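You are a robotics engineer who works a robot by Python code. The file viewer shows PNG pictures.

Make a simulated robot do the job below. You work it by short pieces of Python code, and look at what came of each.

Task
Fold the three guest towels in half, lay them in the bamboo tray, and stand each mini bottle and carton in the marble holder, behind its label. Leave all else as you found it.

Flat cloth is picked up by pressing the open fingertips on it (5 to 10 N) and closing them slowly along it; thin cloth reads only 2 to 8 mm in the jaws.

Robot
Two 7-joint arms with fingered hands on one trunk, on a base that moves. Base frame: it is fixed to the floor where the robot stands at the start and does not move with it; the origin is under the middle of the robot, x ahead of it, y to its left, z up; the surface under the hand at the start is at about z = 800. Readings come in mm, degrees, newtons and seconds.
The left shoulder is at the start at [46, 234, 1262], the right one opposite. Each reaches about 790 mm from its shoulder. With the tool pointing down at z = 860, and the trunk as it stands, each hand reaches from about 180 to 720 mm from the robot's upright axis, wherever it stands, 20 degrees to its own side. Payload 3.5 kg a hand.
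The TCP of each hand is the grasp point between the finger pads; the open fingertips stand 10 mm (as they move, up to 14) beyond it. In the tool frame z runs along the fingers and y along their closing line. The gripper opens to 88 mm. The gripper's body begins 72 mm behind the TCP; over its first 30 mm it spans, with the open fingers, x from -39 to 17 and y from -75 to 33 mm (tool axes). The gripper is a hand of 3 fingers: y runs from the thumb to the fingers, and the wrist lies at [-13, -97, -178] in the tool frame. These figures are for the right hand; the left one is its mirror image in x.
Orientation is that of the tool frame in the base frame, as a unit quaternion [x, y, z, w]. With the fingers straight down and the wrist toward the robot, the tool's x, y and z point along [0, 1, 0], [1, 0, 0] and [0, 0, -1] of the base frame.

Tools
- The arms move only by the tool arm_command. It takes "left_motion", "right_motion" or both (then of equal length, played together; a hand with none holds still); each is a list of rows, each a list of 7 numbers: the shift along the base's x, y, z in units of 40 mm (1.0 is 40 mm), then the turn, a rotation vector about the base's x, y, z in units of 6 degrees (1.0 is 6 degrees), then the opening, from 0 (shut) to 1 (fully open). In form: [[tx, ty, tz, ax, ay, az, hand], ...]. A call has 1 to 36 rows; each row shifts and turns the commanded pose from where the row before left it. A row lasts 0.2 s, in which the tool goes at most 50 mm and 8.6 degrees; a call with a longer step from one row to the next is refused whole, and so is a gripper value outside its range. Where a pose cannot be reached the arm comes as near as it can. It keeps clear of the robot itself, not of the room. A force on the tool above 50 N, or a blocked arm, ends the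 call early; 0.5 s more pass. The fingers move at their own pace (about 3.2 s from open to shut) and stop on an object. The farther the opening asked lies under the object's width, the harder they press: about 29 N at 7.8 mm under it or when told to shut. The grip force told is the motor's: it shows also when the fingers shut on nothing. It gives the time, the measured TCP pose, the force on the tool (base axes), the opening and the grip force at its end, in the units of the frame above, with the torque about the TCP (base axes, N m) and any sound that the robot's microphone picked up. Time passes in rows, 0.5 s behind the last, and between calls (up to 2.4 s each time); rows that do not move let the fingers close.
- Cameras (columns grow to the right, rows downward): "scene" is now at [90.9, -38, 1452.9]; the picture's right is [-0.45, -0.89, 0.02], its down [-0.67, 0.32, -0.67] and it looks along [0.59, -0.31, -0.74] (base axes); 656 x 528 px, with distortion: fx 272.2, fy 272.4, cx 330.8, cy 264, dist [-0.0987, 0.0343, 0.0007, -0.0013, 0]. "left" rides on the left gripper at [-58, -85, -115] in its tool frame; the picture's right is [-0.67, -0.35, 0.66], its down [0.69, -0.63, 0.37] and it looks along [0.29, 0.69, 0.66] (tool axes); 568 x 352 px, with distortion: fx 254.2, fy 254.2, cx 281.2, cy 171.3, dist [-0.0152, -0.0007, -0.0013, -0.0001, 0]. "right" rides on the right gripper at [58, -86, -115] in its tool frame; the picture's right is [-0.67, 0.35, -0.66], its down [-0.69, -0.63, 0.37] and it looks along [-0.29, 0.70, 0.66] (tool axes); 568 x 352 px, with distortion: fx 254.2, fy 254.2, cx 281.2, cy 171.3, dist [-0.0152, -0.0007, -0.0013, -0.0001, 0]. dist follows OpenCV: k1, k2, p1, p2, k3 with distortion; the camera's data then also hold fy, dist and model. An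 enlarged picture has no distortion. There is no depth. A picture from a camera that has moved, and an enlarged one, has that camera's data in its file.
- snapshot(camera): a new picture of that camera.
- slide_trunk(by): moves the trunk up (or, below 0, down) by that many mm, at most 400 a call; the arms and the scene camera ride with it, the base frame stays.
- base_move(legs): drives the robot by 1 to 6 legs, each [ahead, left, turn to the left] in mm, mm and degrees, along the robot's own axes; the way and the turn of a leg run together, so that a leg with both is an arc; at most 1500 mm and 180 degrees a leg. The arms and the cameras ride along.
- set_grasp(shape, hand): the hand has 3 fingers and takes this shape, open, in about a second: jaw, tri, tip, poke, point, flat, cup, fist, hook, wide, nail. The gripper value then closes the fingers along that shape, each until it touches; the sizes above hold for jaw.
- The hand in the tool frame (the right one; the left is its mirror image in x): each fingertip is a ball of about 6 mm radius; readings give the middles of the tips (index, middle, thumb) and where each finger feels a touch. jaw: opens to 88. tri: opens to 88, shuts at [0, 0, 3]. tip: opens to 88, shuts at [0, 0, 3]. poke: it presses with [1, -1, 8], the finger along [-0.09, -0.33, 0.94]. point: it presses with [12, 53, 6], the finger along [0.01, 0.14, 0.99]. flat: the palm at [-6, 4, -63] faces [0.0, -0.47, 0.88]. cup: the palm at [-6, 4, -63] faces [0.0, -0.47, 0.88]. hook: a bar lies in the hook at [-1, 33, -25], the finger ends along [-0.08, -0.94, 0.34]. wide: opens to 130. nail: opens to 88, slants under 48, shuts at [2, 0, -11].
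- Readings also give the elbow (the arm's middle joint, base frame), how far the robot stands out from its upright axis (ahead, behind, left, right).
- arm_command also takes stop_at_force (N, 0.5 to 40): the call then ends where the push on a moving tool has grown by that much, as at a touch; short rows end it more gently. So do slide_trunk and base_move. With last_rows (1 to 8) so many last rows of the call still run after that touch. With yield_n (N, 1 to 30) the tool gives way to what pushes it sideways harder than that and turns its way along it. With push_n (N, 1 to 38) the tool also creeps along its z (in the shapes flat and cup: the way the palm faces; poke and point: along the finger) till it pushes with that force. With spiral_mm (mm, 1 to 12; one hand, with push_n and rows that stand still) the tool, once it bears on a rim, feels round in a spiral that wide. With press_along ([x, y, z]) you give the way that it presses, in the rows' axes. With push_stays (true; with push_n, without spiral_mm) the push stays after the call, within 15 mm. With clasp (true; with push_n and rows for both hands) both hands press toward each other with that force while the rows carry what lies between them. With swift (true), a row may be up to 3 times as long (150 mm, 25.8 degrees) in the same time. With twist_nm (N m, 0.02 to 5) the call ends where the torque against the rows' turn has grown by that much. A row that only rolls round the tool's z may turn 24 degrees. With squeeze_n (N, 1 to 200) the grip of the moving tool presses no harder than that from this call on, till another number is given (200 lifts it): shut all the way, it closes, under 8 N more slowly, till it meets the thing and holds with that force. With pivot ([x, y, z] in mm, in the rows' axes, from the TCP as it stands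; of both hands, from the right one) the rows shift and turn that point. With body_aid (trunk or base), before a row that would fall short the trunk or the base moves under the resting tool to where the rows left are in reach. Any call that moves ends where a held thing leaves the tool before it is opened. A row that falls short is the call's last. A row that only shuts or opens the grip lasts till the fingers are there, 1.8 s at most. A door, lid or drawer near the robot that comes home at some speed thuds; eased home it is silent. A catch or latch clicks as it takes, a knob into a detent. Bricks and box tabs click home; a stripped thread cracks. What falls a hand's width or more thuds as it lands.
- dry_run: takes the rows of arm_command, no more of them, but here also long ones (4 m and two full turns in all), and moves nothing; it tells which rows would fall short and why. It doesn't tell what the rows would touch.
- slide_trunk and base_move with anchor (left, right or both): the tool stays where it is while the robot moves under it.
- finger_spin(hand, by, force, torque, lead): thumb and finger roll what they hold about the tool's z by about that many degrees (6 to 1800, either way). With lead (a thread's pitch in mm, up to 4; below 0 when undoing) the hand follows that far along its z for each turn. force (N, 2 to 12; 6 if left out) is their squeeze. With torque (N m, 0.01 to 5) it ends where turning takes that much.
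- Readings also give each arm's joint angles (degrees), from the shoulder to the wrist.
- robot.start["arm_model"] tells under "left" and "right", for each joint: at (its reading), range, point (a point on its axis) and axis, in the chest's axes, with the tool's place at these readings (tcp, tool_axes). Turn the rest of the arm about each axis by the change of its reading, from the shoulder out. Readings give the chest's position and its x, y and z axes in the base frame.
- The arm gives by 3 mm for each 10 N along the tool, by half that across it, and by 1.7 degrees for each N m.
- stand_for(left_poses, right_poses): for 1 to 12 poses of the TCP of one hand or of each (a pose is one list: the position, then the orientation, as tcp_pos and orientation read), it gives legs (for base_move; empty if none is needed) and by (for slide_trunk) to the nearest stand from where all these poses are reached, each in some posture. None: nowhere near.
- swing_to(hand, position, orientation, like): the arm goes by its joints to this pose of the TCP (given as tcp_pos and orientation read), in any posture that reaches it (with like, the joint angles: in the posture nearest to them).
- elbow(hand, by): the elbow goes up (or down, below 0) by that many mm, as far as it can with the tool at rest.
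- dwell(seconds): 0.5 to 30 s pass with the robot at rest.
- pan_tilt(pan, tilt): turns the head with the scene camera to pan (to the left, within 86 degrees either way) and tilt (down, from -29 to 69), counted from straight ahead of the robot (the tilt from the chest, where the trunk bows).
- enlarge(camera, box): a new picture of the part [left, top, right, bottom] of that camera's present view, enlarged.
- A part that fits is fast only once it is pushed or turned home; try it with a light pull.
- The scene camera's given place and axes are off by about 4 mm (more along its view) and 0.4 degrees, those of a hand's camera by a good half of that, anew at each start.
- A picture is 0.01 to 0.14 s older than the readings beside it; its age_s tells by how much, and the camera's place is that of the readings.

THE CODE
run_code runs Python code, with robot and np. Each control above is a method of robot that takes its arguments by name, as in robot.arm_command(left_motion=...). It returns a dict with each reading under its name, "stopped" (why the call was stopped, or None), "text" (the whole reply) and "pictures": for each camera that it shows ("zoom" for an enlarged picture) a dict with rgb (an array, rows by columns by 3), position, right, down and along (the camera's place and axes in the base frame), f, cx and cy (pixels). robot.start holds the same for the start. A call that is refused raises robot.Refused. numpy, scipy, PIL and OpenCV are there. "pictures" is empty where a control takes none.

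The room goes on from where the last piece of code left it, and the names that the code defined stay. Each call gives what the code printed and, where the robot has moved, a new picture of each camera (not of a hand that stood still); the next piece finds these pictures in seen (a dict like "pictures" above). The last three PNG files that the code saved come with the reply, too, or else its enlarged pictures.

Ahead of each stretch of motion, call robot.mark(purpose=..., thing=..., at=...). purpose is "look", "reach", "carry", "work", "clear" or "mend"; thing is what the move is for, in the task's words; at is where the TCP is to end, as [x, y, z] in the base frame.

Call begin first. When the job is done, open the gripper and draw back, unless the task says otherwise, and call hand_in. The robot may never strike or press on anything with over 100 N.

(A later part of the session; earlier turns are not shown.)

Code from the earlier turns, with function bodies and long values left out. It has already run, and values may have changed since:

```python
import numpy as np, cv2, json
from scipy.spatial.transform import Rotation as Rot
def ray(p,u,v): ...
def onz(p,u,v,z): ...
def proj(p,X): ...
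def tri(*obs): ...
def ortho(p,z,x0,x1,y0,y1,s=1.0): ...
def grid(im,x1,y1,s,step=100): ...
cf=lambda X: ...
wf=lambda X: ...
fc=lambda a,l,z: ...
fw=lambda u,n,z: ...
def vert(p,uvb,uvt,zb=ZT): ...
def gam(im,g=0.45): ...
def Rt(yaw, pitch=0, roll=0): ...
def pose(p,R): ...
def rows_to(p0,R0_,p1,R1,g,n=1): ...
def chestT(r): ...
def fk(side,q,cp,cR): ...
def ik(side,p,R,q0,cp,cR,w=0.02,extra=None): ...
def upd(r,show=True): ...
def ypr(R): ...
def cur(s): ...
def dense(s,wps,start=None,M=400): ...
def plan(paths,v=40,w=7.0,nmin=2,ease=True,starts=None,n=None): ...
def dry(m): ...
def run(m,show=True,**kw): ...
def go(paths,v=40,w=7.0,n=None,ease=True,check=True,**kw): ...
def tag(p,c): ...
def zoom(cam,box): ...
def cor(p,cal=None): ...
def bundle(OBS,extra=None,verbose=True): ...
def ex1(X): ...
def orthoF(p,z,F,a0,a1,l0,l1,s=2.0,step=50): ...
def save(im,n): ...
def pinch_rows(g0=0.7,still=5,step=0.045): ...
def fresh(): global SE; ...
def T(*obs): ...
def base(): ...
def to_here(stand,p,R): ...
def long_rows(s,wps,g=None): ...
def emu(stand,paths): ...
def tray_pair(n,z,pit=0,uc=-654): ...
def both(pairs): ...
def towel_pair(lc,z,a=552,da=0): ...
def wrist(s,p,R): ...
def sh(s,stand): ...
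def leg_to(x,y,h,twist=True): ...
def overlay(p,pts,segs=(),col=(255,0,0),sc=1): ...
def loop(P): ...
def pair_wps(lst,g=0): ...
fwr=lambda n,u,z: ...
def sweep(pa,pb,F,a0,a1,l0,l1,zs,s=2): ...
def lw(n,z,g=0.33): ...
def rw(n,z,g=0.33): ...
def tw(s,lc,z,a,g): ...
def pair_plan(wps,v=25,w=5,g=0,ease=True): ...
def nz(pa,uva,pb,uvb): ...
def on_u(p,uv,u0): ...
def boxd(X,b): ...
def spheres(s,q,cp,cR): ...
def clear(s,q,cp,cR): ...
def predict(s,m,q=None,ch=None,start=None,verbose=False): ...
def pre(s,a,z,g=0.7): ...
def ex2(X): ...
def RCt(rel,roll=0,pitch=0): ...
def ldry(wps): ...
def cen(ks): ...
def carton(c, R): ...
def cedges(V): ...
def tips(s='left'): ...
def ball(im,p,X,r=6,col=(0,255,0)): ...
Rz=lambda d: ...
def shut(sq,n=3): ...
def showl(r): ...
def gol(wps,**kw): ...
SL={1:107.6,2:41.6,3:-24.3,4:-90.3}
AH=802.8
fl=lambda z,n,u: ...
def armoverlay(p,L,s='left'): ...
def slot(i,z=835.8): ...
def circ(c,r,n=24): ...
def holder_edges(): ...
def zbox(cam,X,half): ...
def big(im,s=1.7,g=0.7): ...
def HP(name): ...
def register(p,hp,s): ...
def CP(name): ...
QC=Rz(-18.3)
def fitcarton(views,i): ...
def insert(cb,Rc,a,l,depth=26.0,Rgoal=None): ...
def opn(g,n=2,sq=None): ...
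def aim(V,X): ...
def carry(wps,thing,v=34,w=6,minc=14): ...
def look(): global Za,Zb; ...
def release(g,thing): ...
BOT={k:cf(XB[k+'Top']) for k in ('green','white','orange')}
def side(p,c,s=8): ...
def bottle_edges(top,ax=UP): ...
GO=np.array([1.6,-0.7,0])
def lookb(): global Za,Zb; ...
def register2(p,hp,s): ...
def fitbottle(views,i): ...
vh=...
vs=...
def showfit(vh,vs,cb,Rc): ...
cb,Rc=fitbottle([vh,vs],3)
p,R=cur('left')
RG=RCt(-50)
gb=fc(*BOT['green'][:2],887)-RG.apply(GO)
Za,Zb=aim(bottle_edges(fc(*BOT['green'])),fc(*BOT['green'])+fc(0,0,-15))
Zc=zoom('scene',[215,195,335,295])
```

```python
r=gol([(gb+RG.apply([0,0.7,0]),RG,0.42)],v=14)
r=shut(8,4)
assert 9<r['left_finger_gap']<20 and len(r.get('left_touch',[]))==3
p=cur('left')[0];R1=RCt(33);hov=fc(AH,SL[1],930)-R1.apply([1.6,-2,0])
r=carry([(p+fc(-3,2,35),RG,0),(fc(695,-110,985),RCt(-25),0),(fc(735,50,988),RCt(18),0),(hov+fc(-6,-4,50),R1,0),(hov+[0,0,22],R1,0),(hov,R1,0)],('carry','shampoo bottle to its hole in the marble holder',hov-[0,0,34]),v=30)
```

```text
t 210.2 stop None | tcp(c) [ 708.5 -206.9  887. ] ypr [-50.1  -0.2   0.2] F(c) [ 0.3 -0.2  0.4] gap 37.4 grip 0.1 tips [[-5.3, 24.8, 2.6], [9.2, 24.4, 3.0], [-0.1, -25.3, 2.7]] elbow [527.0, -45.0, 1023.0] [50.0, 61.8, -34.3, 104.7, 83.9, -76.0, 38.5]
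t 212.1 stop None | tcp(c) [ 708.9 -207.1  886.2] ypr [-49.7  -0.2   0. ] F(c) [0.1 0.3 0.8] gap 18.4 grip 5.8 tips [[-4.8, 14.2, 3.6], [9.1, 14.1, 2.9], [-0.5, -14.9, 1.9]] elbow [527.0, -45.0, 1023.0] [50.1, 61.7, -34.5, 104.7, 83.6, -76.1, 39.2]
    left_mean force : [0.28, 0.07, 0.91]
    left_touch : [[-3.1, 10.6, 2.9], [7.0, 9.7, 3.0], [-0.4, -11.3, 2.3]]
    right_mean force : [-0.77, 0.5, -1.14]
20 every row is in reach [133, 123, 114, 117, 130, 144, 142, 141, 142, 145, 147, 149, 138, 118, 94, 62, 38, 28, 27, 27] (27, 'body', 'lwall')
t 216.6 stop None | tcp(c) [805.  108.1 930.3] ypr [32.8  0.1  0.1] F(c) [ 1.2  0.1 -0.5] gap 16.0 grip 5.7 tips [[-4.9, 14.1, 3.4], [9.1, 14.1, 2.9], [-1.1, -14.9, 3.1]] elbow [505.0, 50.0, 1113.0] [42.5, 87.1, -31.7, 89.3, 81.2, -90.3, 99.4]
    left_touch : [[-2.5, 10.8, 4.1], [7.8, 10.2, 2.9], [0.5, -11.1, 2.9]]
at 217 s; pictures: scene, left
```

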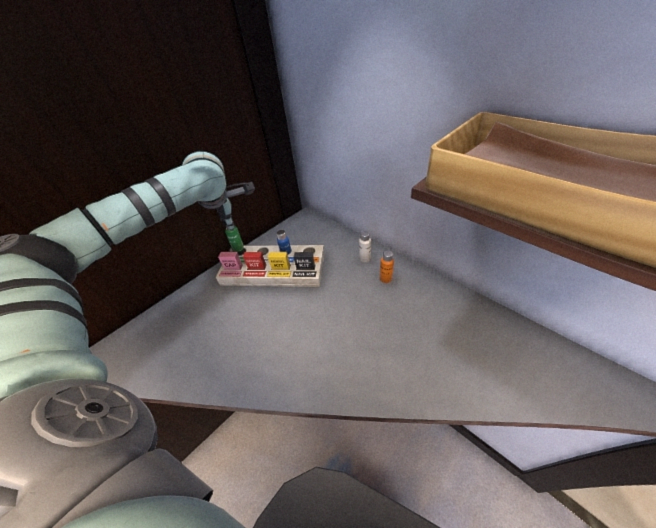

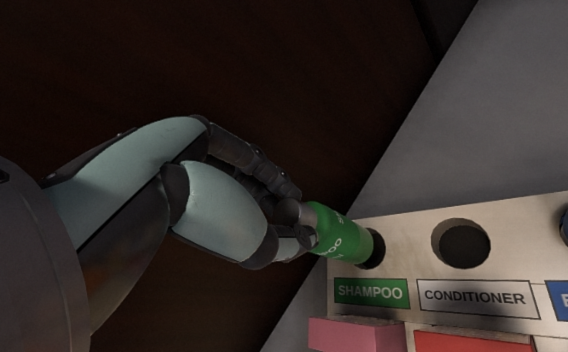

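```python
lookb()
```

```text
at 217 s; pictures: a.png, b.png
```

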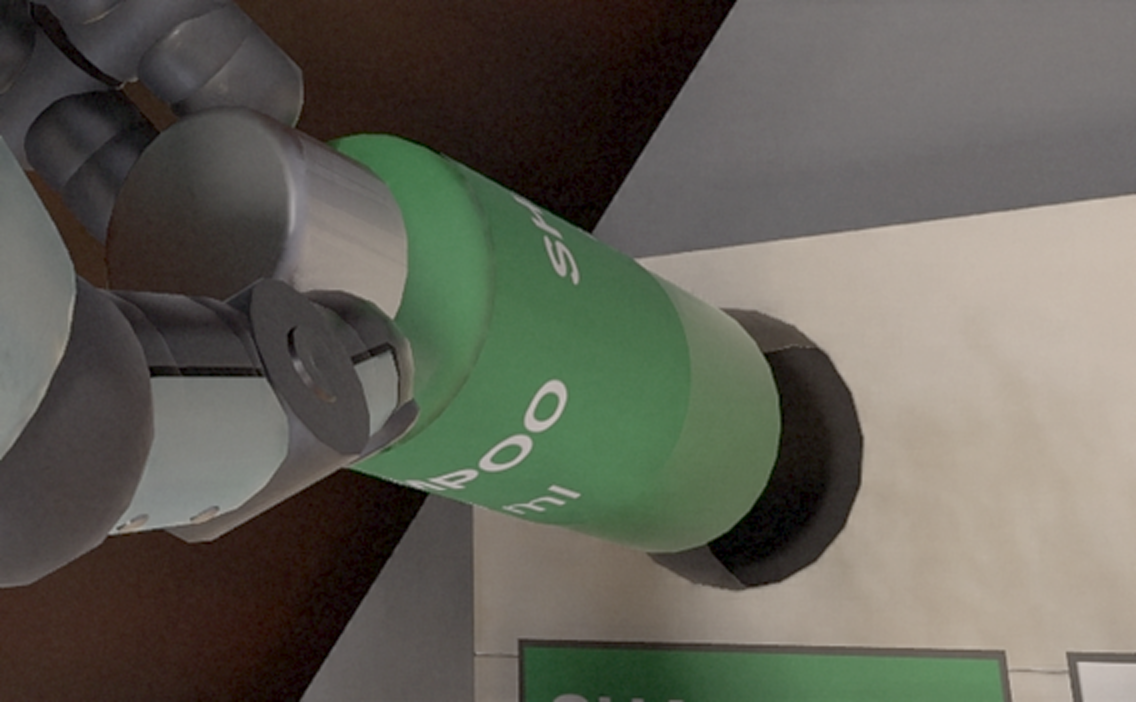

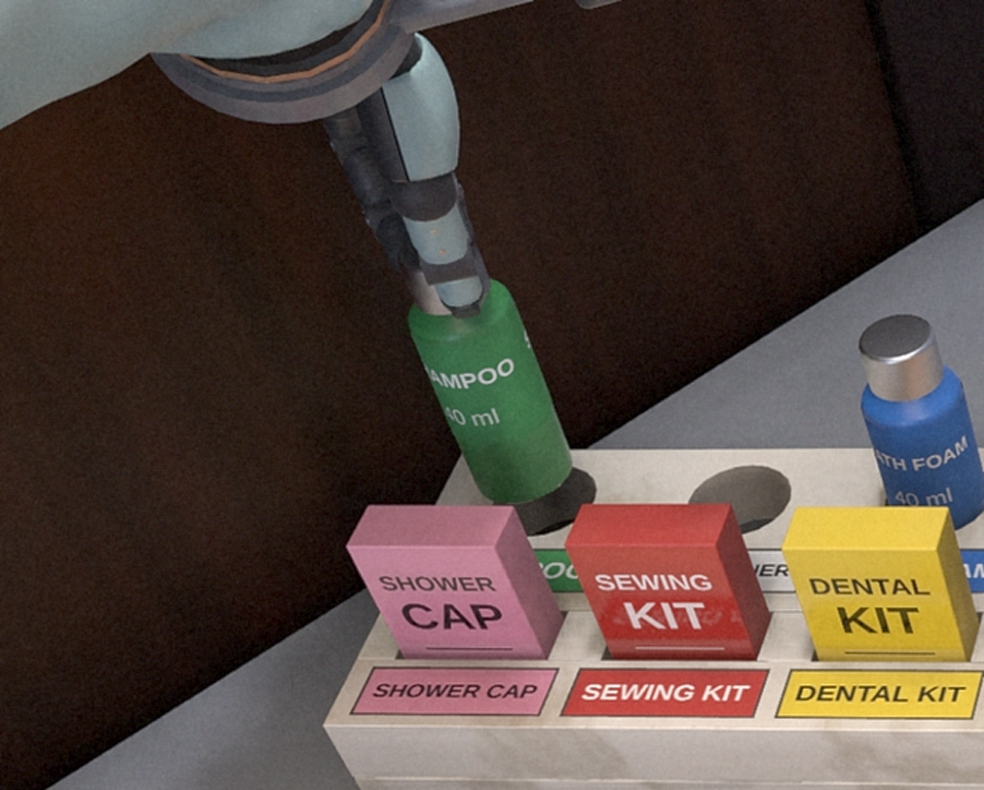

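```python
vh=(Za,dict(r1=[(745,309),(800,331),(845,386),(862,445),(850,515),(810,565),(745,589),(690,580),(655,558)],m1BL=(518,639),m1BR=(1004,650),m2BL=(1067,652)),
    dict(label=[(450,158),(520,196),(600,241),(358,470),(440,496),(560,526)],low=[(700,299),(620,543)],bot=[(752,341),(775,385),(780,430),(765,485),(730,530),(680,551)],top=[(107,250),(125,180),(170,127),(215,108)]),2)
vs=(Zb,dict(l1FL=(350,714),l1FR=(540,715),l1BR=(558,669),l1BL=(372,668),l2FL=(562,716),l2FR=(753,717),l2BR=(769,669),l2BL=(579,669),l3FL=(775,718),l3BL=(790,670),r2=[(691,497),(715,473),(750,465),(790,490),(775,518)],r1=[(575,468),(595,490),(580,516),(545,534)]),
    dict(label=[(409,325),(447,425),(514,300),(550,395)],low=[(468,470),(567,448)],bot=[(485,497),(515,504),(550,493),(570,470)]),1.5)
fitbottle([vh],1);cb,Rc=fitbottle([vh,vs],1);showfit(vh,vs,cb,Rc)
```

```text
reg left [1.95, -0.95, -1.65, -0.02, -0.02, 0.04] res 3.3
bottom centre rel. hole [ 1.1  2.4 12. ] tilt (about a,l) [-0.4  1.3] res mm 0.46 0.16
  reg left [1.95, -0.95, -1.65, -0.02, -0.02, 0.04] res 3.3
  reg scene [1.43, -0.03, -0.02, 0.05, 0.07, -0.09] res 2.1
bottom centre rel. hole [ 1.2  2.9 10.5] tilt (about a,l) [-0.8  1.8] res mm 1.63 0.52
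  reg left [1.95, -0.95, -1.65, -0.02, -0.02, 0.04] res 3.3
  reg scene [1.43, -0.03, -0.02, 0.05, 0.07, -0.09] res 2.1
at 217 s; pictures: a.png, b.png
```

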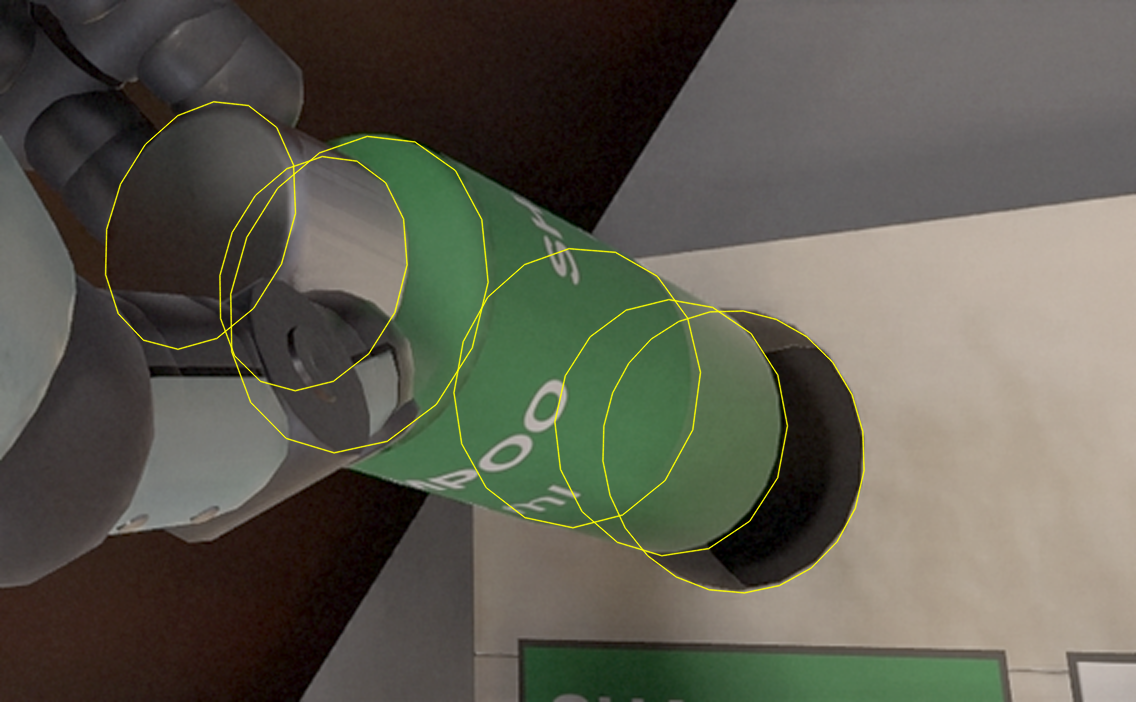

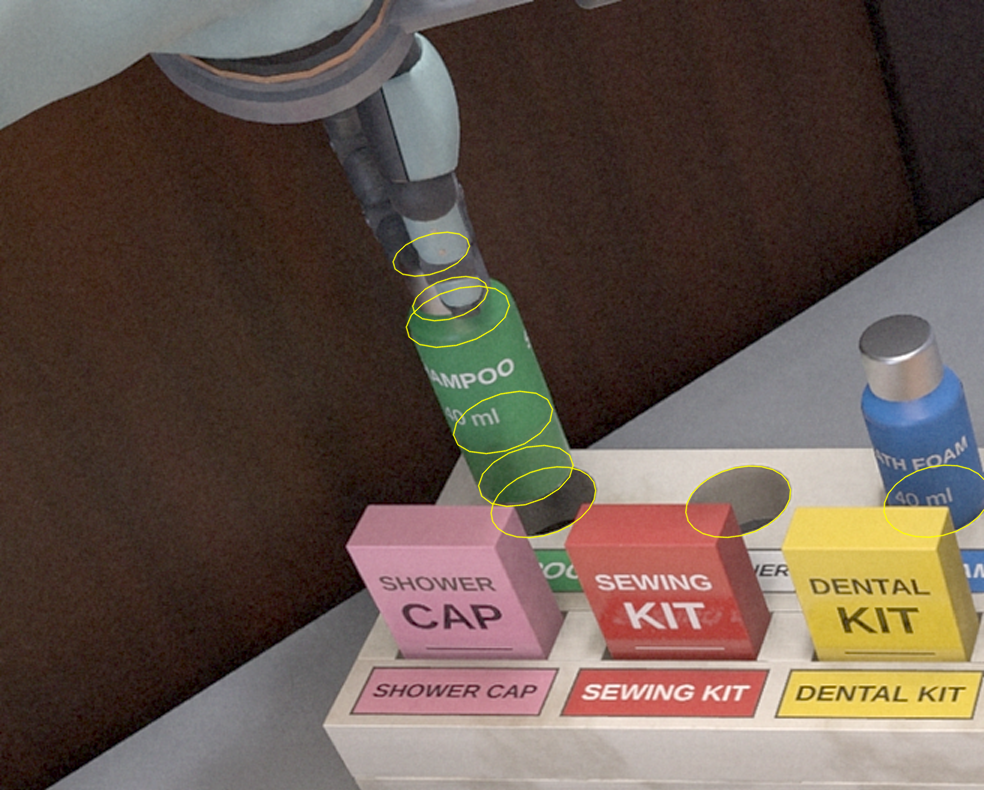

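```python
cb,Rc=fitbottle([vh],1);cb=cb+fc(0,0.15,0)
r=insert(cb,Rc,AH,SL[1],depth=25)
Zb=zoom('scene',[195,195,305,285]);save(Zb['rgb'],'b.png')
```

```text
reg left [1.95, -0.95, -1.65, -0.02, -0.02, 0.04] res 3.3
bottom centre rel. hole [ 1.1  2.4 12. ] tilt (about a,l) [-0.4  1.3] res mm 0.46 0.16
t 218.9 stop None | tcp(c) [802.  105.2 895.9] ypr [32.8  1.7 -0.3] F(c) [1.9 0.6 3.7] gap 16.7 grip 8.2 tips [[-4.9, 14.1, 3.4], [9.1, 14.1, 2.9], [0.7, -15.0, 2.2]] elbow [504.0, 51.0, 1099.0] [39.0, 85.2, -32.9, 90.7, 74.7, -86.0, 102.3]
    left_touch : [[-3.7, 10.1, 4.0], [8.3, 10.1, 2.8], [1.1, -10.6, 2.8]]
bottom now at z 813.4
at 219 s; pictures: scene, left, b.png
```

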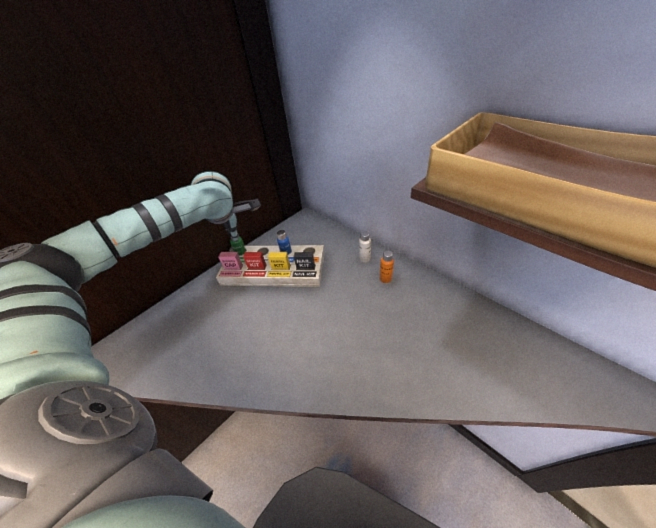

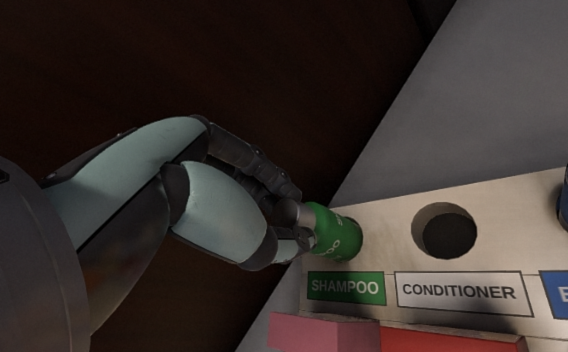

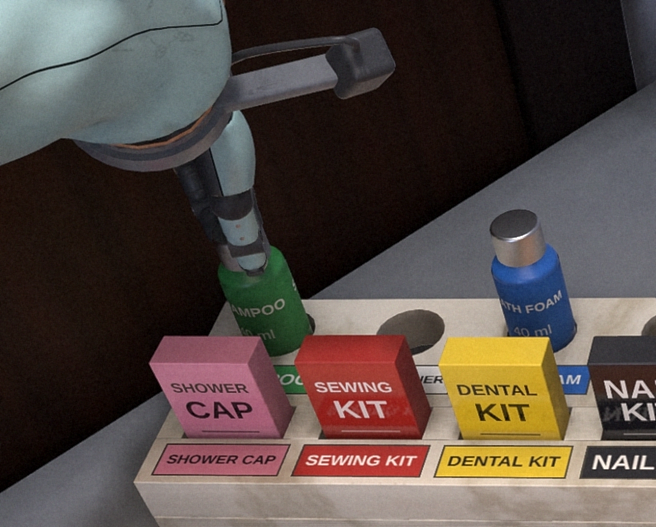

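```python
release(0.38,'shampoo bottle')
p,R=cur('left');RW=RCt(22);gb=fc(*BOT['white'][:2],887)-RW.apply(GO)
r=carry([(p+fc(0,-1,30),R,0.38),(fc(790,20,942),RCt(30),0.47),(gb+fc(0,25,45),RW,0.47),(gb+[0,0,33],RW,0.47)],('reach','conditioner bottle',gb),w=6.5)
```

```text
t 221.2 stop None | tcp(c) [801.9 104.8 896.4] ypr [32.8  1.6 -0.4] F(c) [ 1.8 -0.1 -0.2] gap 32.0 grip 0.0 tips [[-5.5, 23.5, 4.2], [10.8, 23.2, 2.4], [0.0, -23.4, 1.4]] elbow [504.0, 52.0, 1099.0] [39.1, 85.4, -32.9, 90.9, 74.9, -86.2, 102.4]
    left_mean force : [1.68, -0.58, -0.15]
    right_mean force : [-0.93, 0.57, -1.54]
14 every row is in reach [34, 35, 54, 87, 114, 138, 160, 141, 120, 100, 80, 62, 48, 41] (34, 'body', 'lwall')
t 224.6 stop None | tcp(c) [ 807.5 -243.   917.5] ypr [22.4  0.1  0.2] F(c) [0.4 1.3 0.8] gap 39.4 grip 0.1 tips [[-5.9, 26.9, 4.2], [9.7, 25.8, 3.0], [0.7, -27.4, 1.7]] elbow [530.0, -200.0, 1056.0] [75.6, 41.5, -49.3, 74.5, 74.6, -118.1, 121.8]
at 225 s; pictures: scene, left
```

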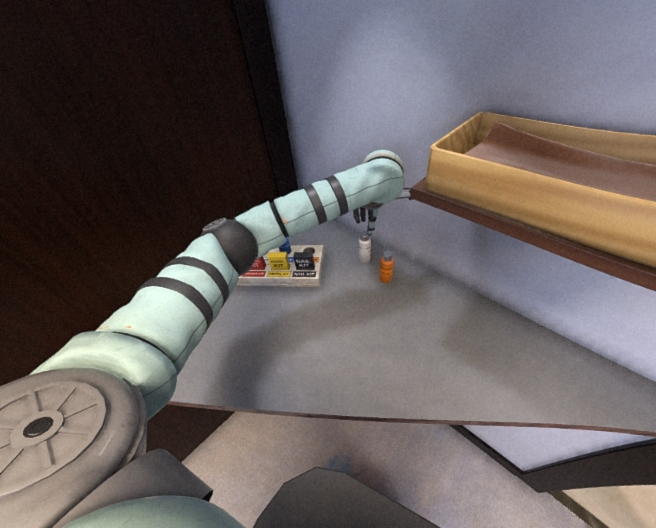

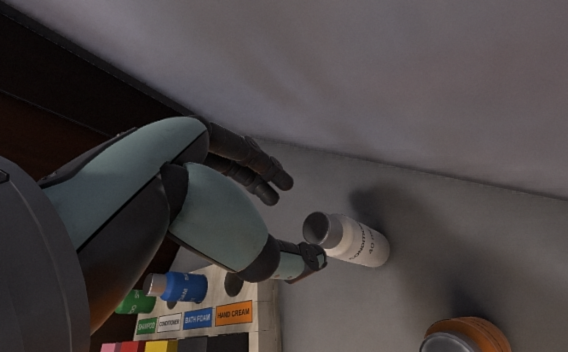

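```python
fresh();Za,Zb=aim(bottle_edges(fc(*BOT['white'])),fc(*BOT['white'])+fc(0,0,-15))
```

```text
at 225 s; pictures: a.png, b.png
```

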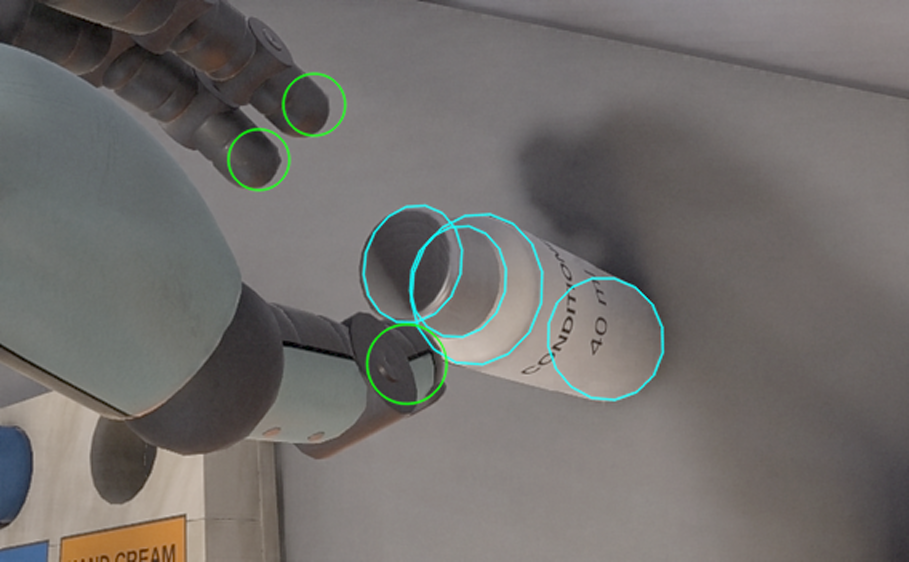

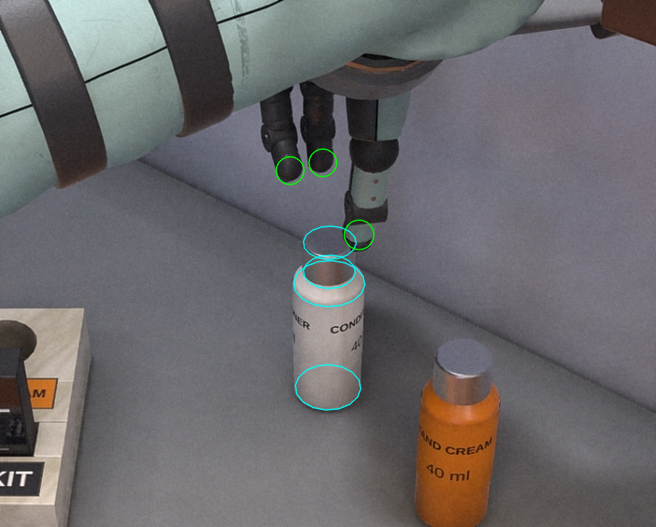

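```python
r=gol([(gb,RW,0.42)],v=14)
r=shut(8,4)
assert 9<r['left_finger_gap']<20 and len(r.get('left_touch',[]))==3
p=cur('left')[0];R2=RCt(-28);hov=fc(AH,SL[2],930)-R2.apply([1.8,-1,0])
r=carry([(p+fc(-2,4,35),RW,0),(fc(795,-130,995),RCt(2),0),(fc(800,-15,1003),RCt(-22),0),(hov+fc(0,-6,58),R2,0),(hov+[0,0,25],R2,0),(hov,R2,0)],('carry','conditioner bottle to its hole in the marble holder',hov-[0,0,34]),v=30)
```

```text
t 226.0 stop None | tcp(c) [ 808.3 -243.1  886.8] ypr [21.8 -0.1 -0.1] F(c) [0.9 0.7 0.5] gap 37.4 grip 0.0 tips [[-4.6, 25.4, 4.5], [9.5, 24.6, 3.0], [0.4, -25.8, 2.4]] elbow [527.0, -197.0, 1042.0] [73.1, 40.6, -50.3, 73.4, 70.4, -112.9, 119.9]
t 228.1 stop None | tcp(c) [ 808.4 -243.   887. ] ypr [21.9 -0.  -0.2] F(c) [1.  0.8 0.4] gap 13.3 grip 8.0 tips [[-5.6, 10.0, 4.2], [9.7, 11.9, 3.0], [0.6, -18.1, 2.5]] elbow [527.0, -197.0, 1042.0] [73.1, 40.7, -50.3, 73.5, 70.4, -112.9, 119.9]
    left_mean force : [1.17, 0.4, 0.67]
    left_touch : [[-4.0, 7.5, 3.8], [7.2, 8.7, 3.3], [1.3, -13.0, 2.8]]
    right_mean force : [-0.93, 0.48, -1.54]
16 every row is in reach [43, 42, 51, 68, 83, 104, 126, 151, 154, 141, 117, 91, 70, 65, 65, 65] (42, 'wrist', 'shelf')
t 231.7 stop None | tcp(c) [803.5  40.5 929.8] ypr [-27.9  -0.1  -0.1] F(c) [ 0.4 -0.3  0.3] gap 13.9 grip 7.7 tips [[-5.6, 10.0, 4.2], [9.7, 11.9, 3.0], [-0.7, -18.3, 3.1]] elbow [500.0, 49.0, 1064.0] [32.4, 77.7, -10.1, 83.9, 99.0, -74.0, 20.5]
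    left_touch : [[-4.2, 6.6, 3.5], [6.4, 7.1, 3.3], [-0.2, -13.4, 2.5]]
at 232 s; pictures: scene, left
```

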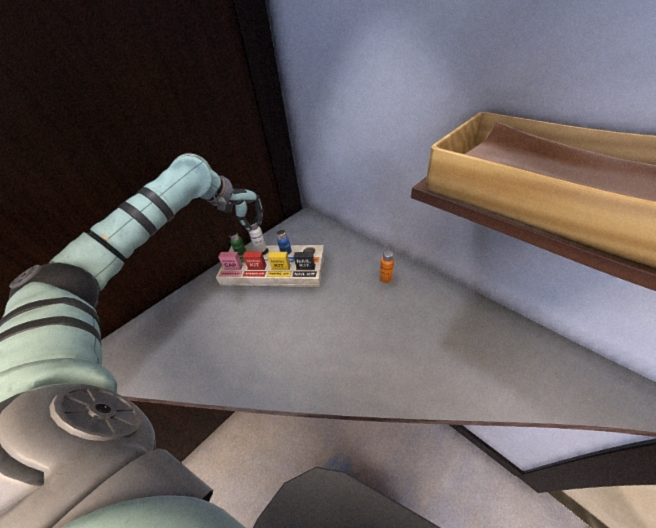

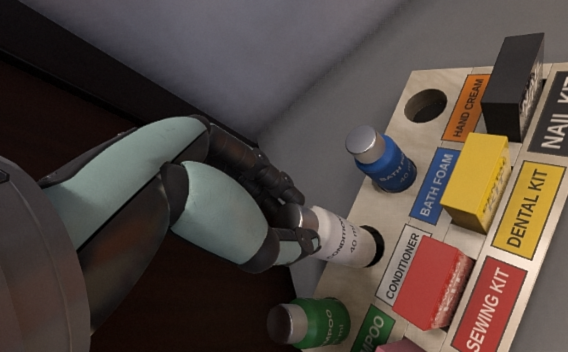

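```python
lookb()
```

```text
at 232 s; pictures: a.png, b.png
```

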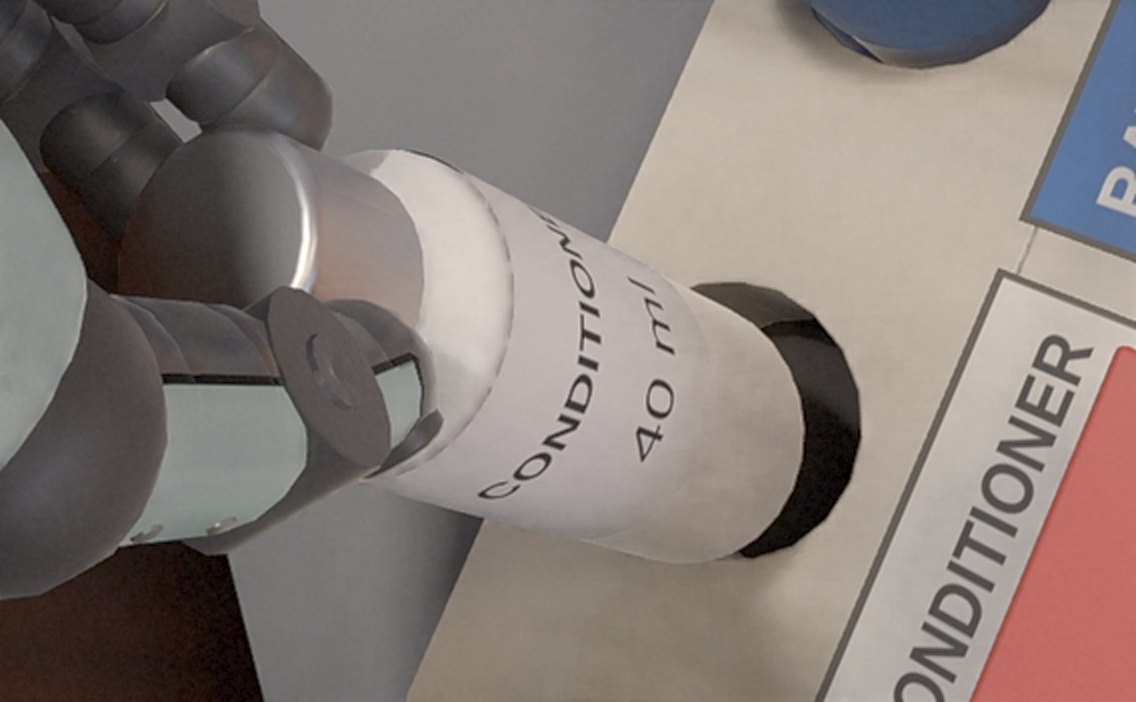

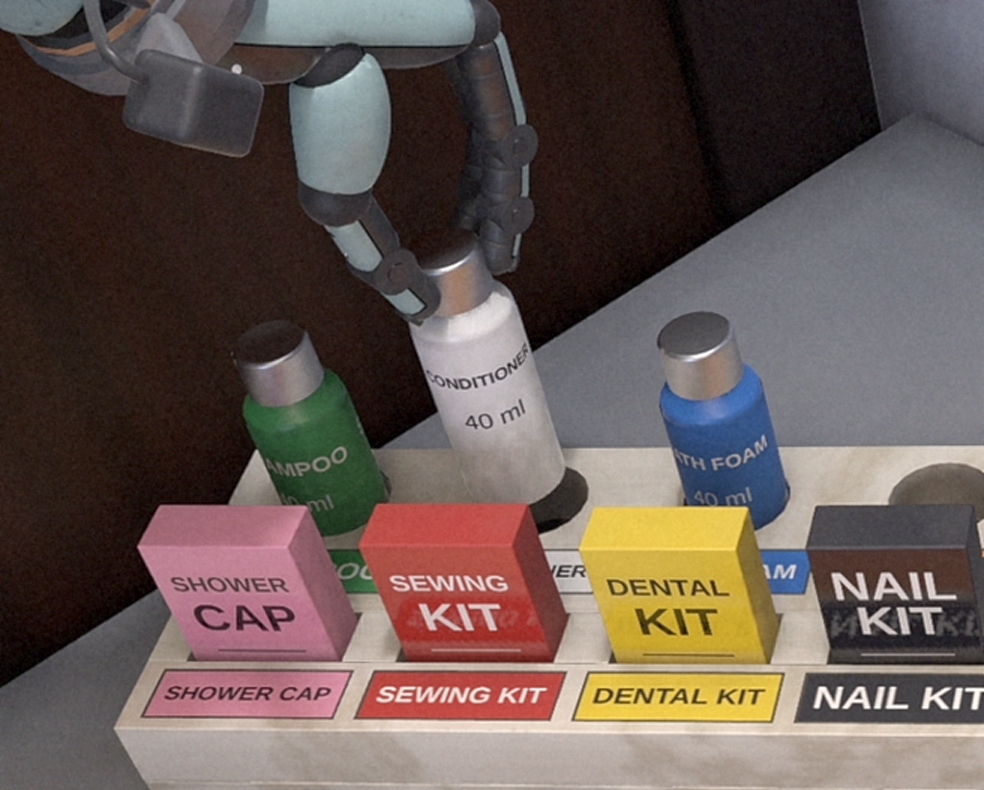

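```python
AH=803.2
vh=(Za,dict(r2=[(695,286),(740,282),(780,292),(820,326),(848,368),(860,425),(852,475),(828,520),(790,547),(750,558)],m2BR=(999,268),m3BL=(1020,219)),
    dict(label=[(468,172),(540,210),(610,246),(375,484),(470,514),(560,537)],low=[(720,305),(640,556)],bot=[(765,336),(792,375),(804,425),(798,475),(775,520),(735,553),(695,563)],top=[(118,265),(135,200),(175,150),(225,127)]),2)
vs=(Zb,dict(l1FL=(141,717),l1FR=(333,718),l1BR=(351,671),l1BL=(161,670),l2FL=(355,718),l2FR=(550,720),l2BR=(566,672),l2BL=(372,672),l3FL=(572,721),l3FR=(772,722),l3BR=(785,674),l3BL=(586,673),r2=[(570,467),(587,490),(574,517),(545,531)]),
    dict(label=[(412,335),(446,432),(516,305),(550,410)],low=[(564,468)]),1.5)
cb1,Rc1=fitbottle([vh],2);cb2,Rc2=fitbottle([vh,vs],2)
cb=(cb1+cb2)/2;Rc=Rot.concatenate([Rc1,Rc2]).mean()
if np.linalg.norm((cb1-cb2)[:2])<1.2 and np.linalg.norm(cf(cb)[:2]-[AH,SL[2]])<6:
    r=insert(cb,Rc,AH,SL[2],depth=24.5)
    Zb=zoom('scene',[205,195,315,285]);save(Zb['rgb'],'b.png')
```

```text
reg left [1.28, 0.11, -1.89, -0.01, 0.03, 0.09] res 1.6
bottom centre rel. hole [-1.6  3.  11.1] tilt (about a,l) [0.4 1.9] res mm 0.24 0.12
  reg left [1.28, 0.11, -1.89, -0.01, 0.03, 0.09] res 1.6
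  reg scene [0.74, 0.01, -0.11, 0.02, 0.01, -0.08] res 1.9
bottom centre rel. hole [-1.4  3.  10.4] tilt (about a,l) [0.3 2.2] res mm 0.72 0.19
t 233.9 stop None | tcp(c) [801.8  37.4 896.7] ypr [-28.4   2.    0.7] F(c) [0.8 1.2 3.7] gap 13.9 grip 8.0 tips [[-5.6, 10.0, 4.2], [9.7, 11.9, 3.0], [-0.9, -18.0, 3.0]] elbow [493.0, 54.0, 1045.0] [27.9, 75.0, -9.3, 85.4, 93.4, -67.4, 18.1]
    left_touch : [[-3.4, 6.1, 3.9], [6.1, 7.9, 3.5], [-0.1, -14.0, 2.5]]
bottom now at z 813.4
at 234 s; pictures: scene, left, b.png
```

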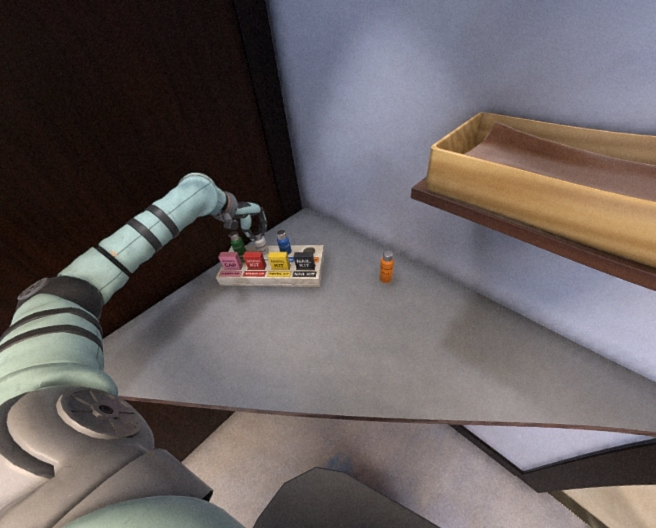

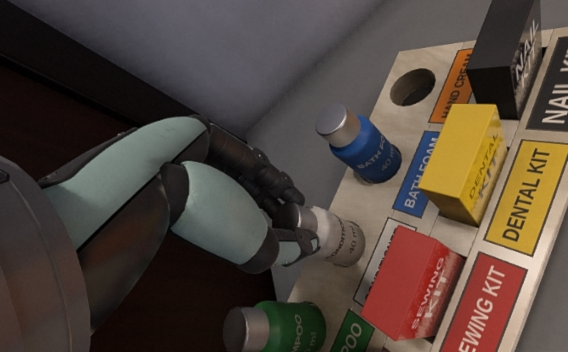

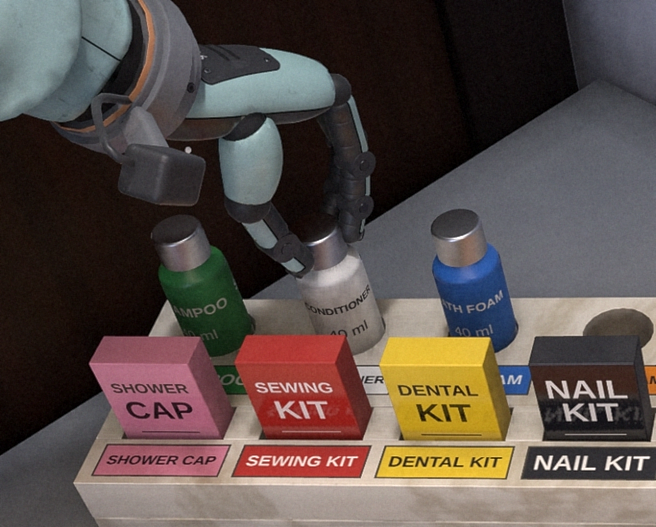

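```python
release(0.42,'conditioner bottle')
p,R=cur('left');RO=RCt(-32);gb=fc(*BOT['orange'][:2],887)-RO.apply(GO)
r=carry([(p+fc(0,0,32),R,0.42),(fc(785,-50,945),RCt(-30),0.47),(gb+fc(6,28,45),RO,0.47),(gb+[0,0,33],RO,0.47)],('reach','hand cream bottle',gb),w=6.5)
```

```text
t 235.6 stop None | tcp(c) [802.   37.5 894.3] ypr [-28.4   1.7   0.7] F(c) [0.1 0.9 0.3] gap 35.0 grip 0.1 tips [[-6.2, 25.1, 3.8], [8.7, 24.7, 2.5], [-0.4, -25.3, 2.6]] elbow [492.9, 54.0, 1044.0] [27.7, 74.9, -9.3, 85.4, 93.2, -67.3, 18.1]
    left_mean force : [0.82, 0.88, 1.43]
    right_mean force : [-0.93, 0.66, -1.41]
14 every row is in reach [69, 69, 84, 116, 147, 153, 158, 143, 115, 89, 66, 49, 41, 33] (33, 'wrist', 'shelf')
t 239.6 stop None | tcp(c) [ 733.7 -295.6  919.6] ypr [-31.7  -0.   -0.1] F(c) [ 0.8  1.2 -0.1] gap 39.1 grip 0.0 tips [[-5.2, 25.5, 4.4], [9.2, 25.9, 3.3], [0.1, -27.5, 3.2]] elbow [532.0, -150.0, 1023.0] [64.8, 46.3, -39.9, 95.0, 74.3, -93.8, 68.8]
at 240 s; pictures: scene, left
```

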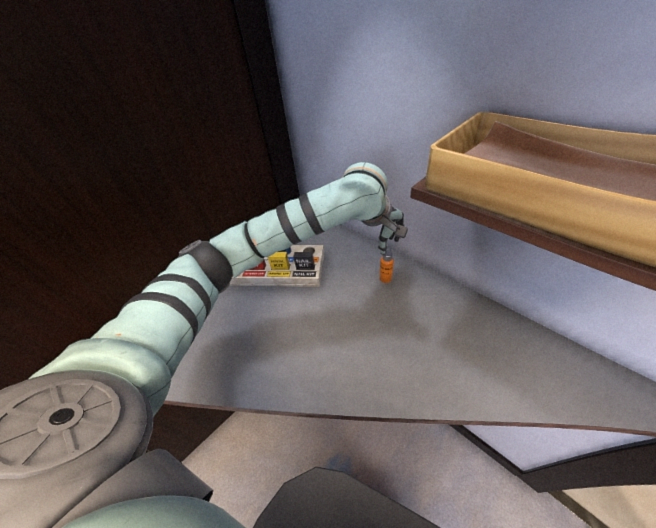

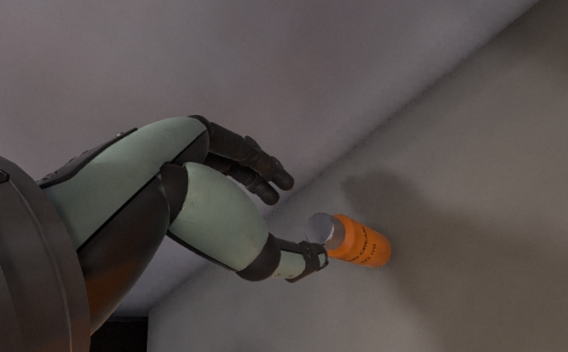

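```python
fresh();Za,Zb=aim(bottle_edges(fc(*BOT['orange'])),fc(*BOT['orange'])+fc(0,0,-15))
```

```text
at 240 s; pictures: a.png, b.png
```

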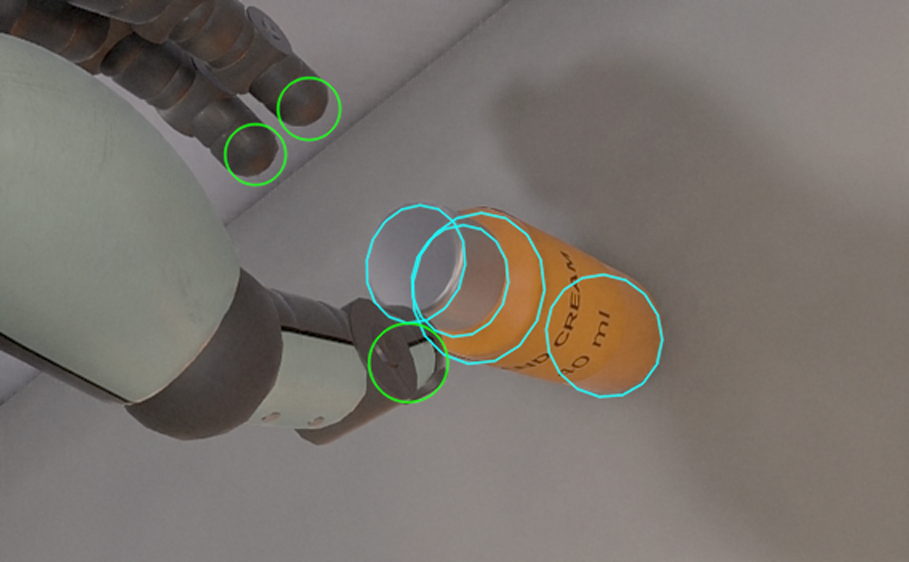

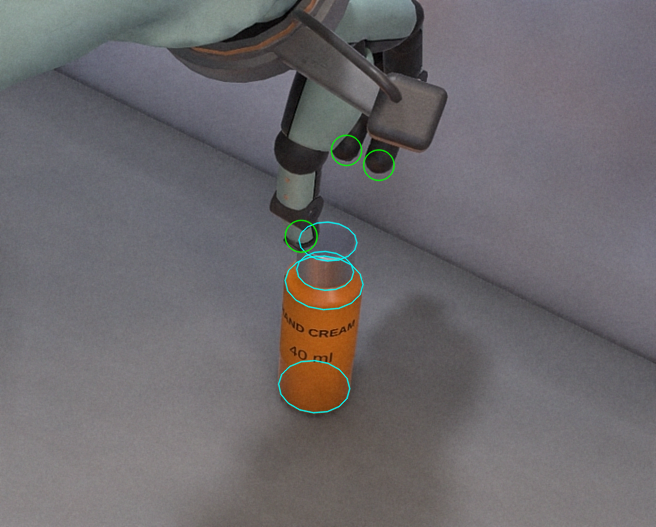

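```python
r=gol([(gb,RO,0.42)],v=14)
r=shut(8,4)
assert 9<r['left_finger_gap']<20 and len(r.get('left_touch',[]))==3
p=cur('left')[0];R4=RCt(-12);hov=fc(AH,SL[4],930)-R4.apply([1.8,-2,0])
r=carry([(p+fc(2,8,26),RO,0),(fc(792,-185,942),RCt(-20),0),(hov+fc(0,-18,10),R4,0),(hov,R4,0)],('carry','hand cream bottle to its hole in the marble holder',hov-[0,0,34]),v=26)
```

```text
t 241.1 stop None | tcp(c) [ 733.1 -295.6  887.5] ypr [-32.2   0.3   0.1] F(c) [1.1 0.3 0.8] gap 36.4 grip 0.1 tips [[-5.0, 23.9, 3.3], [8.1, 24.2, 2.3], [-0.1, -26.3, 2.7]] elbow [526.0, -146.0, 1006.0] [61.6, 45.2, -40.9, 94.4, 69.4, -89.3, 66.6]
t 243.6 stop None | tcp(c) [ 733.1 -295.4  887.5] ypr [-32.2   0.3   0.1] F(c) [1.2 0.4 0.6] gap 13.3 grip 7.4 tips [[-4.9, 9.7, 3.4], [8.6, 12.0, 4.9], [1.1, -17.9, 3.2]] elbow [526.0, -146.0, 1006.0] [61.6, 45.2, -40.9, 94.4, 69.4, -89.3, 66.7]
    left_mean force : [1.17, -0.05, 0.92]
    left_touch : [[-2.9, 7.2, 4.1], [7.3, 8.0, 4.5], [0.5, -13.8, 3.0]]
    right_mean force : [-0.96, 0.62, -1.32]
12 every row is in reach [42, 42, 50, 56, 68, 87, 99, 109, 121, 134, 144, 148] (42, 'wrist', 'shelf')
t 246.9 stop None | tcp(c) [805.2 -92.2 929.9] ypr [-12.   -0.4   0.2] F(c) [-0.3  0.6 -0.1] gap 13.3 grip 7.8 tips [[-5.1, 10.3, 4.0], [9.0, 12.2, 2.4], [1.1, -17.9, 3.2]] elbow [532.0, -28.0, 1054.0] [52.2, 67.8, -29.1, 92.9, 79.4, -87.3, 65.4]
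    left_touch : [[-3.4, 6.2, 4.7], [8.1, 7.5, 2.8], [1.0, -13.5, 3.4]]
at 247 s; pictures: scene, left
```

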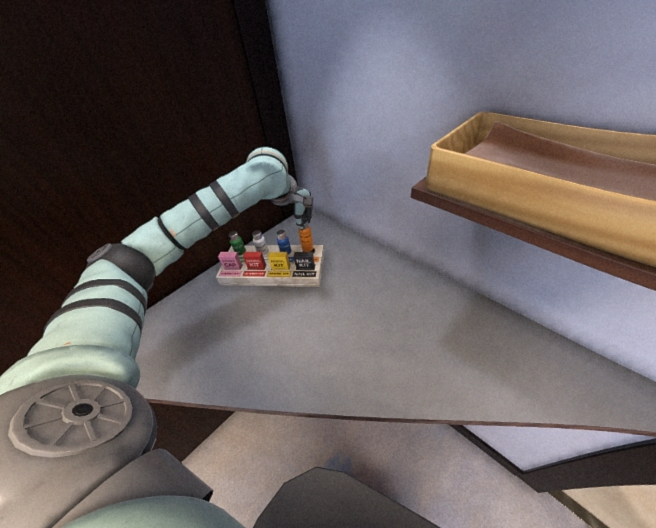

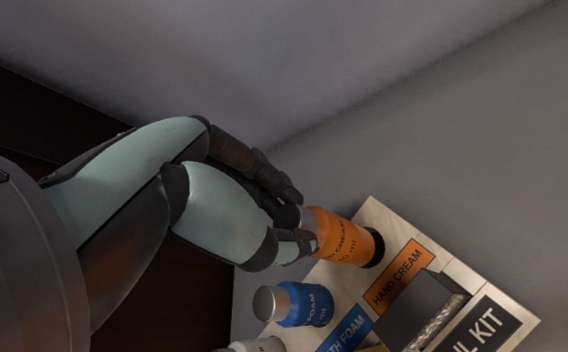

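```python
lookb()
```

```text
at 247 s; pictures: a.png, b.png
```

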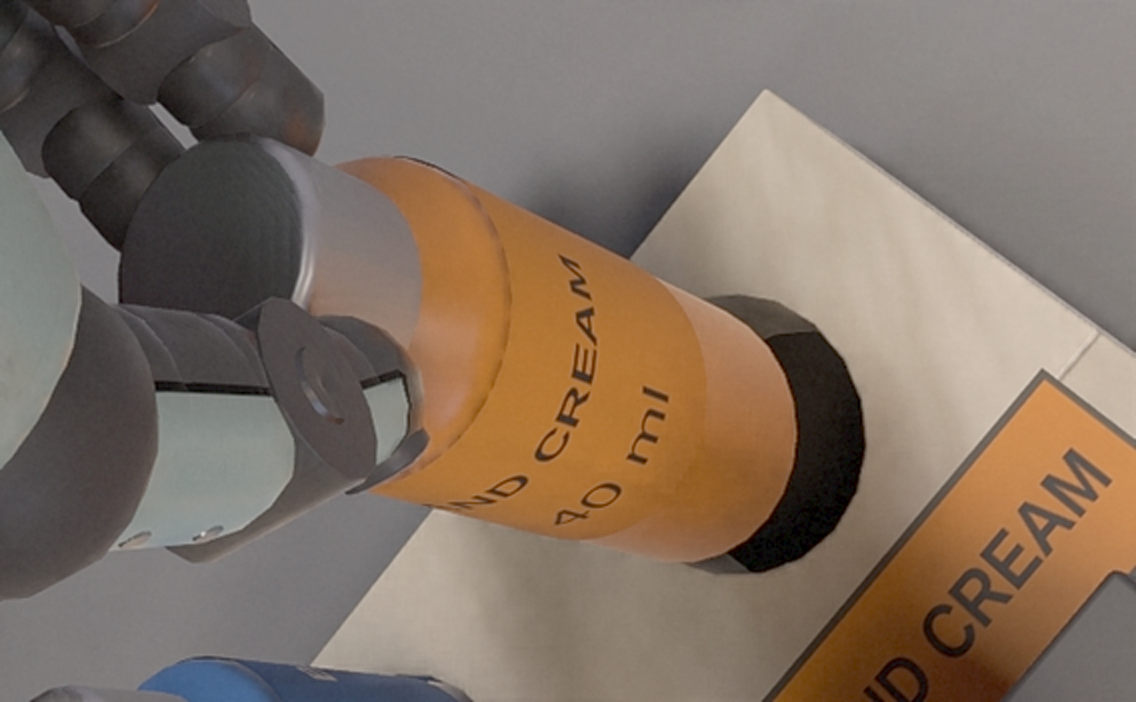

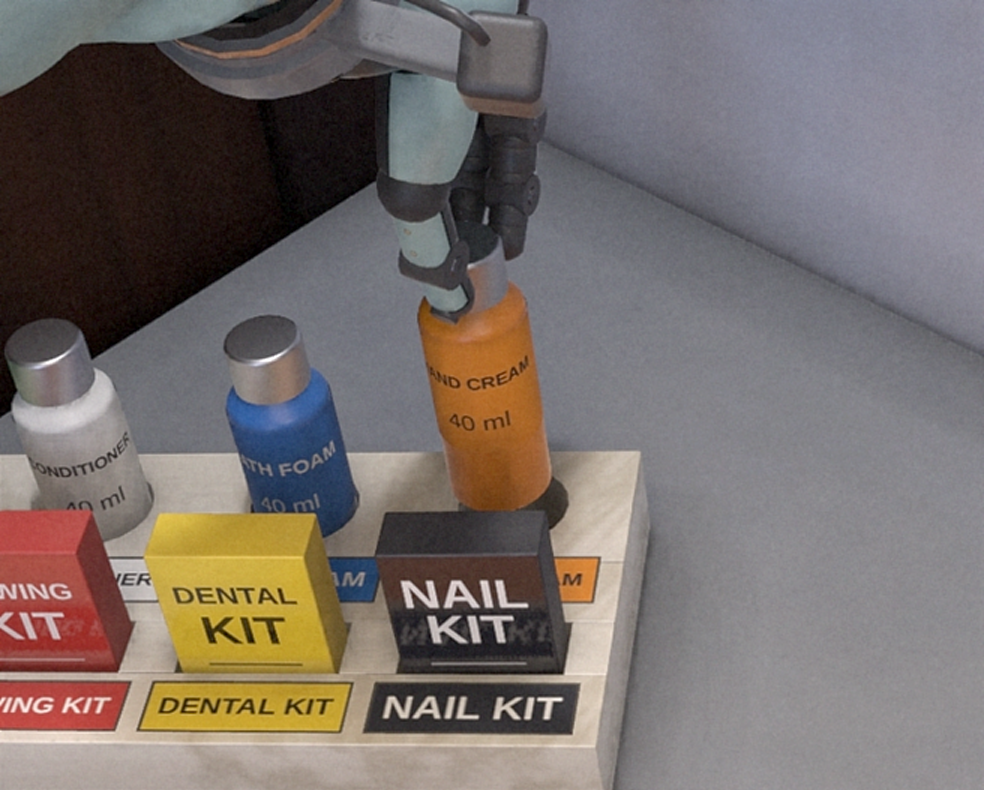

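```python
vh=(Za,dict(r4=[(708,298),(735,294),(777,301),(815,326),(845,364),(862,410),(865,455),(856,495),(832,535),(800,558),(757,573),(715,573)],m4BR=(1043,369)),
    dict(label=[(465,180),(545,220),(625,258),(372,492),(440,509),(570,539)],low=[(715,304),(640,556)],bot=[(755,333),(783,370),(797,420),(792,470),(770,515),(735,548),(690,562)],top=[(119,280),(130,215),(165,168),(215,139)]),2)
vs=(Zb,dict(l3FL=(137,731),l3FR=(341,733),l3BR=(353,683),l3BL=(153,682),l4FL=(363,733),l4FR=(574,734),l4BR=(580,684),l4BL=(375,683),l2FR=(114,730),l2BR=(131,681),m4BR=(600,557),m4FR=(595,602),r4=[(553,476),(568,498),(560,520)]),
    dict(label=[(419,330),(441,432),(527,310),(542,410)],low=[(452,485),(550,470)]),1.5)
cb1,Rc1=fitbottle([vh],4);cb2,Rc2=fitbottle([vh,vs],4)
cb=(cb1+cb2)/2;Rc=Rot.concatenate([Rc1,Rc2]).mean()
if np.linalg.norm((cb1-cb2)[:2])<1.2 and np.linalg.norm(cf(cb)[:2]-[AH,SL[4]])<6:
    r=insert(cb,Rc,AH,SL[4],depth=24.5)
    Zb=zoom('scene',[235,195,345,285]);save(Zb['rgb'],'b.png')
```

```text
reg left [1.02, 0.26, -1.51, 0.0, 0.03, 0.09] res 1.5
bottom centre rel. hole [-0.1  2.  11.1] tilt (about a,l) [-0.1  1.1] res mm 0.4 0.15
  reg left [1.02, 0.26, -1.51, 0.0, 0.03, 0.09] res 1.5
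  reg scene [0.61, 0.01, -0.28, 0.03, -0.01, -0.06] res 1.3
bottom centre rel. hole [-0.2  2.  11.2] tilt (about a,l) [-0.   1.1] res mm 0.43 0.18
t 249.5 stop stopped in row 9 (left hand): the force on the tool changed by as much as was asked; the commanded pose now lies on the row's line, as far along as the tool got | tcp(c) [802.9 -95.1 897.4] ypr [-12.    0.8   0.2] F(c) [1.5 0.7 1.2] gap 13.6 grip 8.0 tips [[-5.3, 9.5, 2.5], [9.0, 12.2, 2.4], [1.1, -17.9, 3.2]] elbow [527.0, -25.0, 1037.0] [48.5, 66.1, -29.7, 93.6, 73.4, -82.5, 65.4]
    left_touch : [[-2.8, 7.0, 4.1], [8.1, 7.5, 3.4], [0.3, -13.5, 2.9]]
    stopped in row 9 (left hand) : the force on the tool changed by as much as was asked; the commanded pose now lies on the row's line, as far along as the tool got
bottom now at z 814.5
at 250 s; pictures: scene, left, b.png
```

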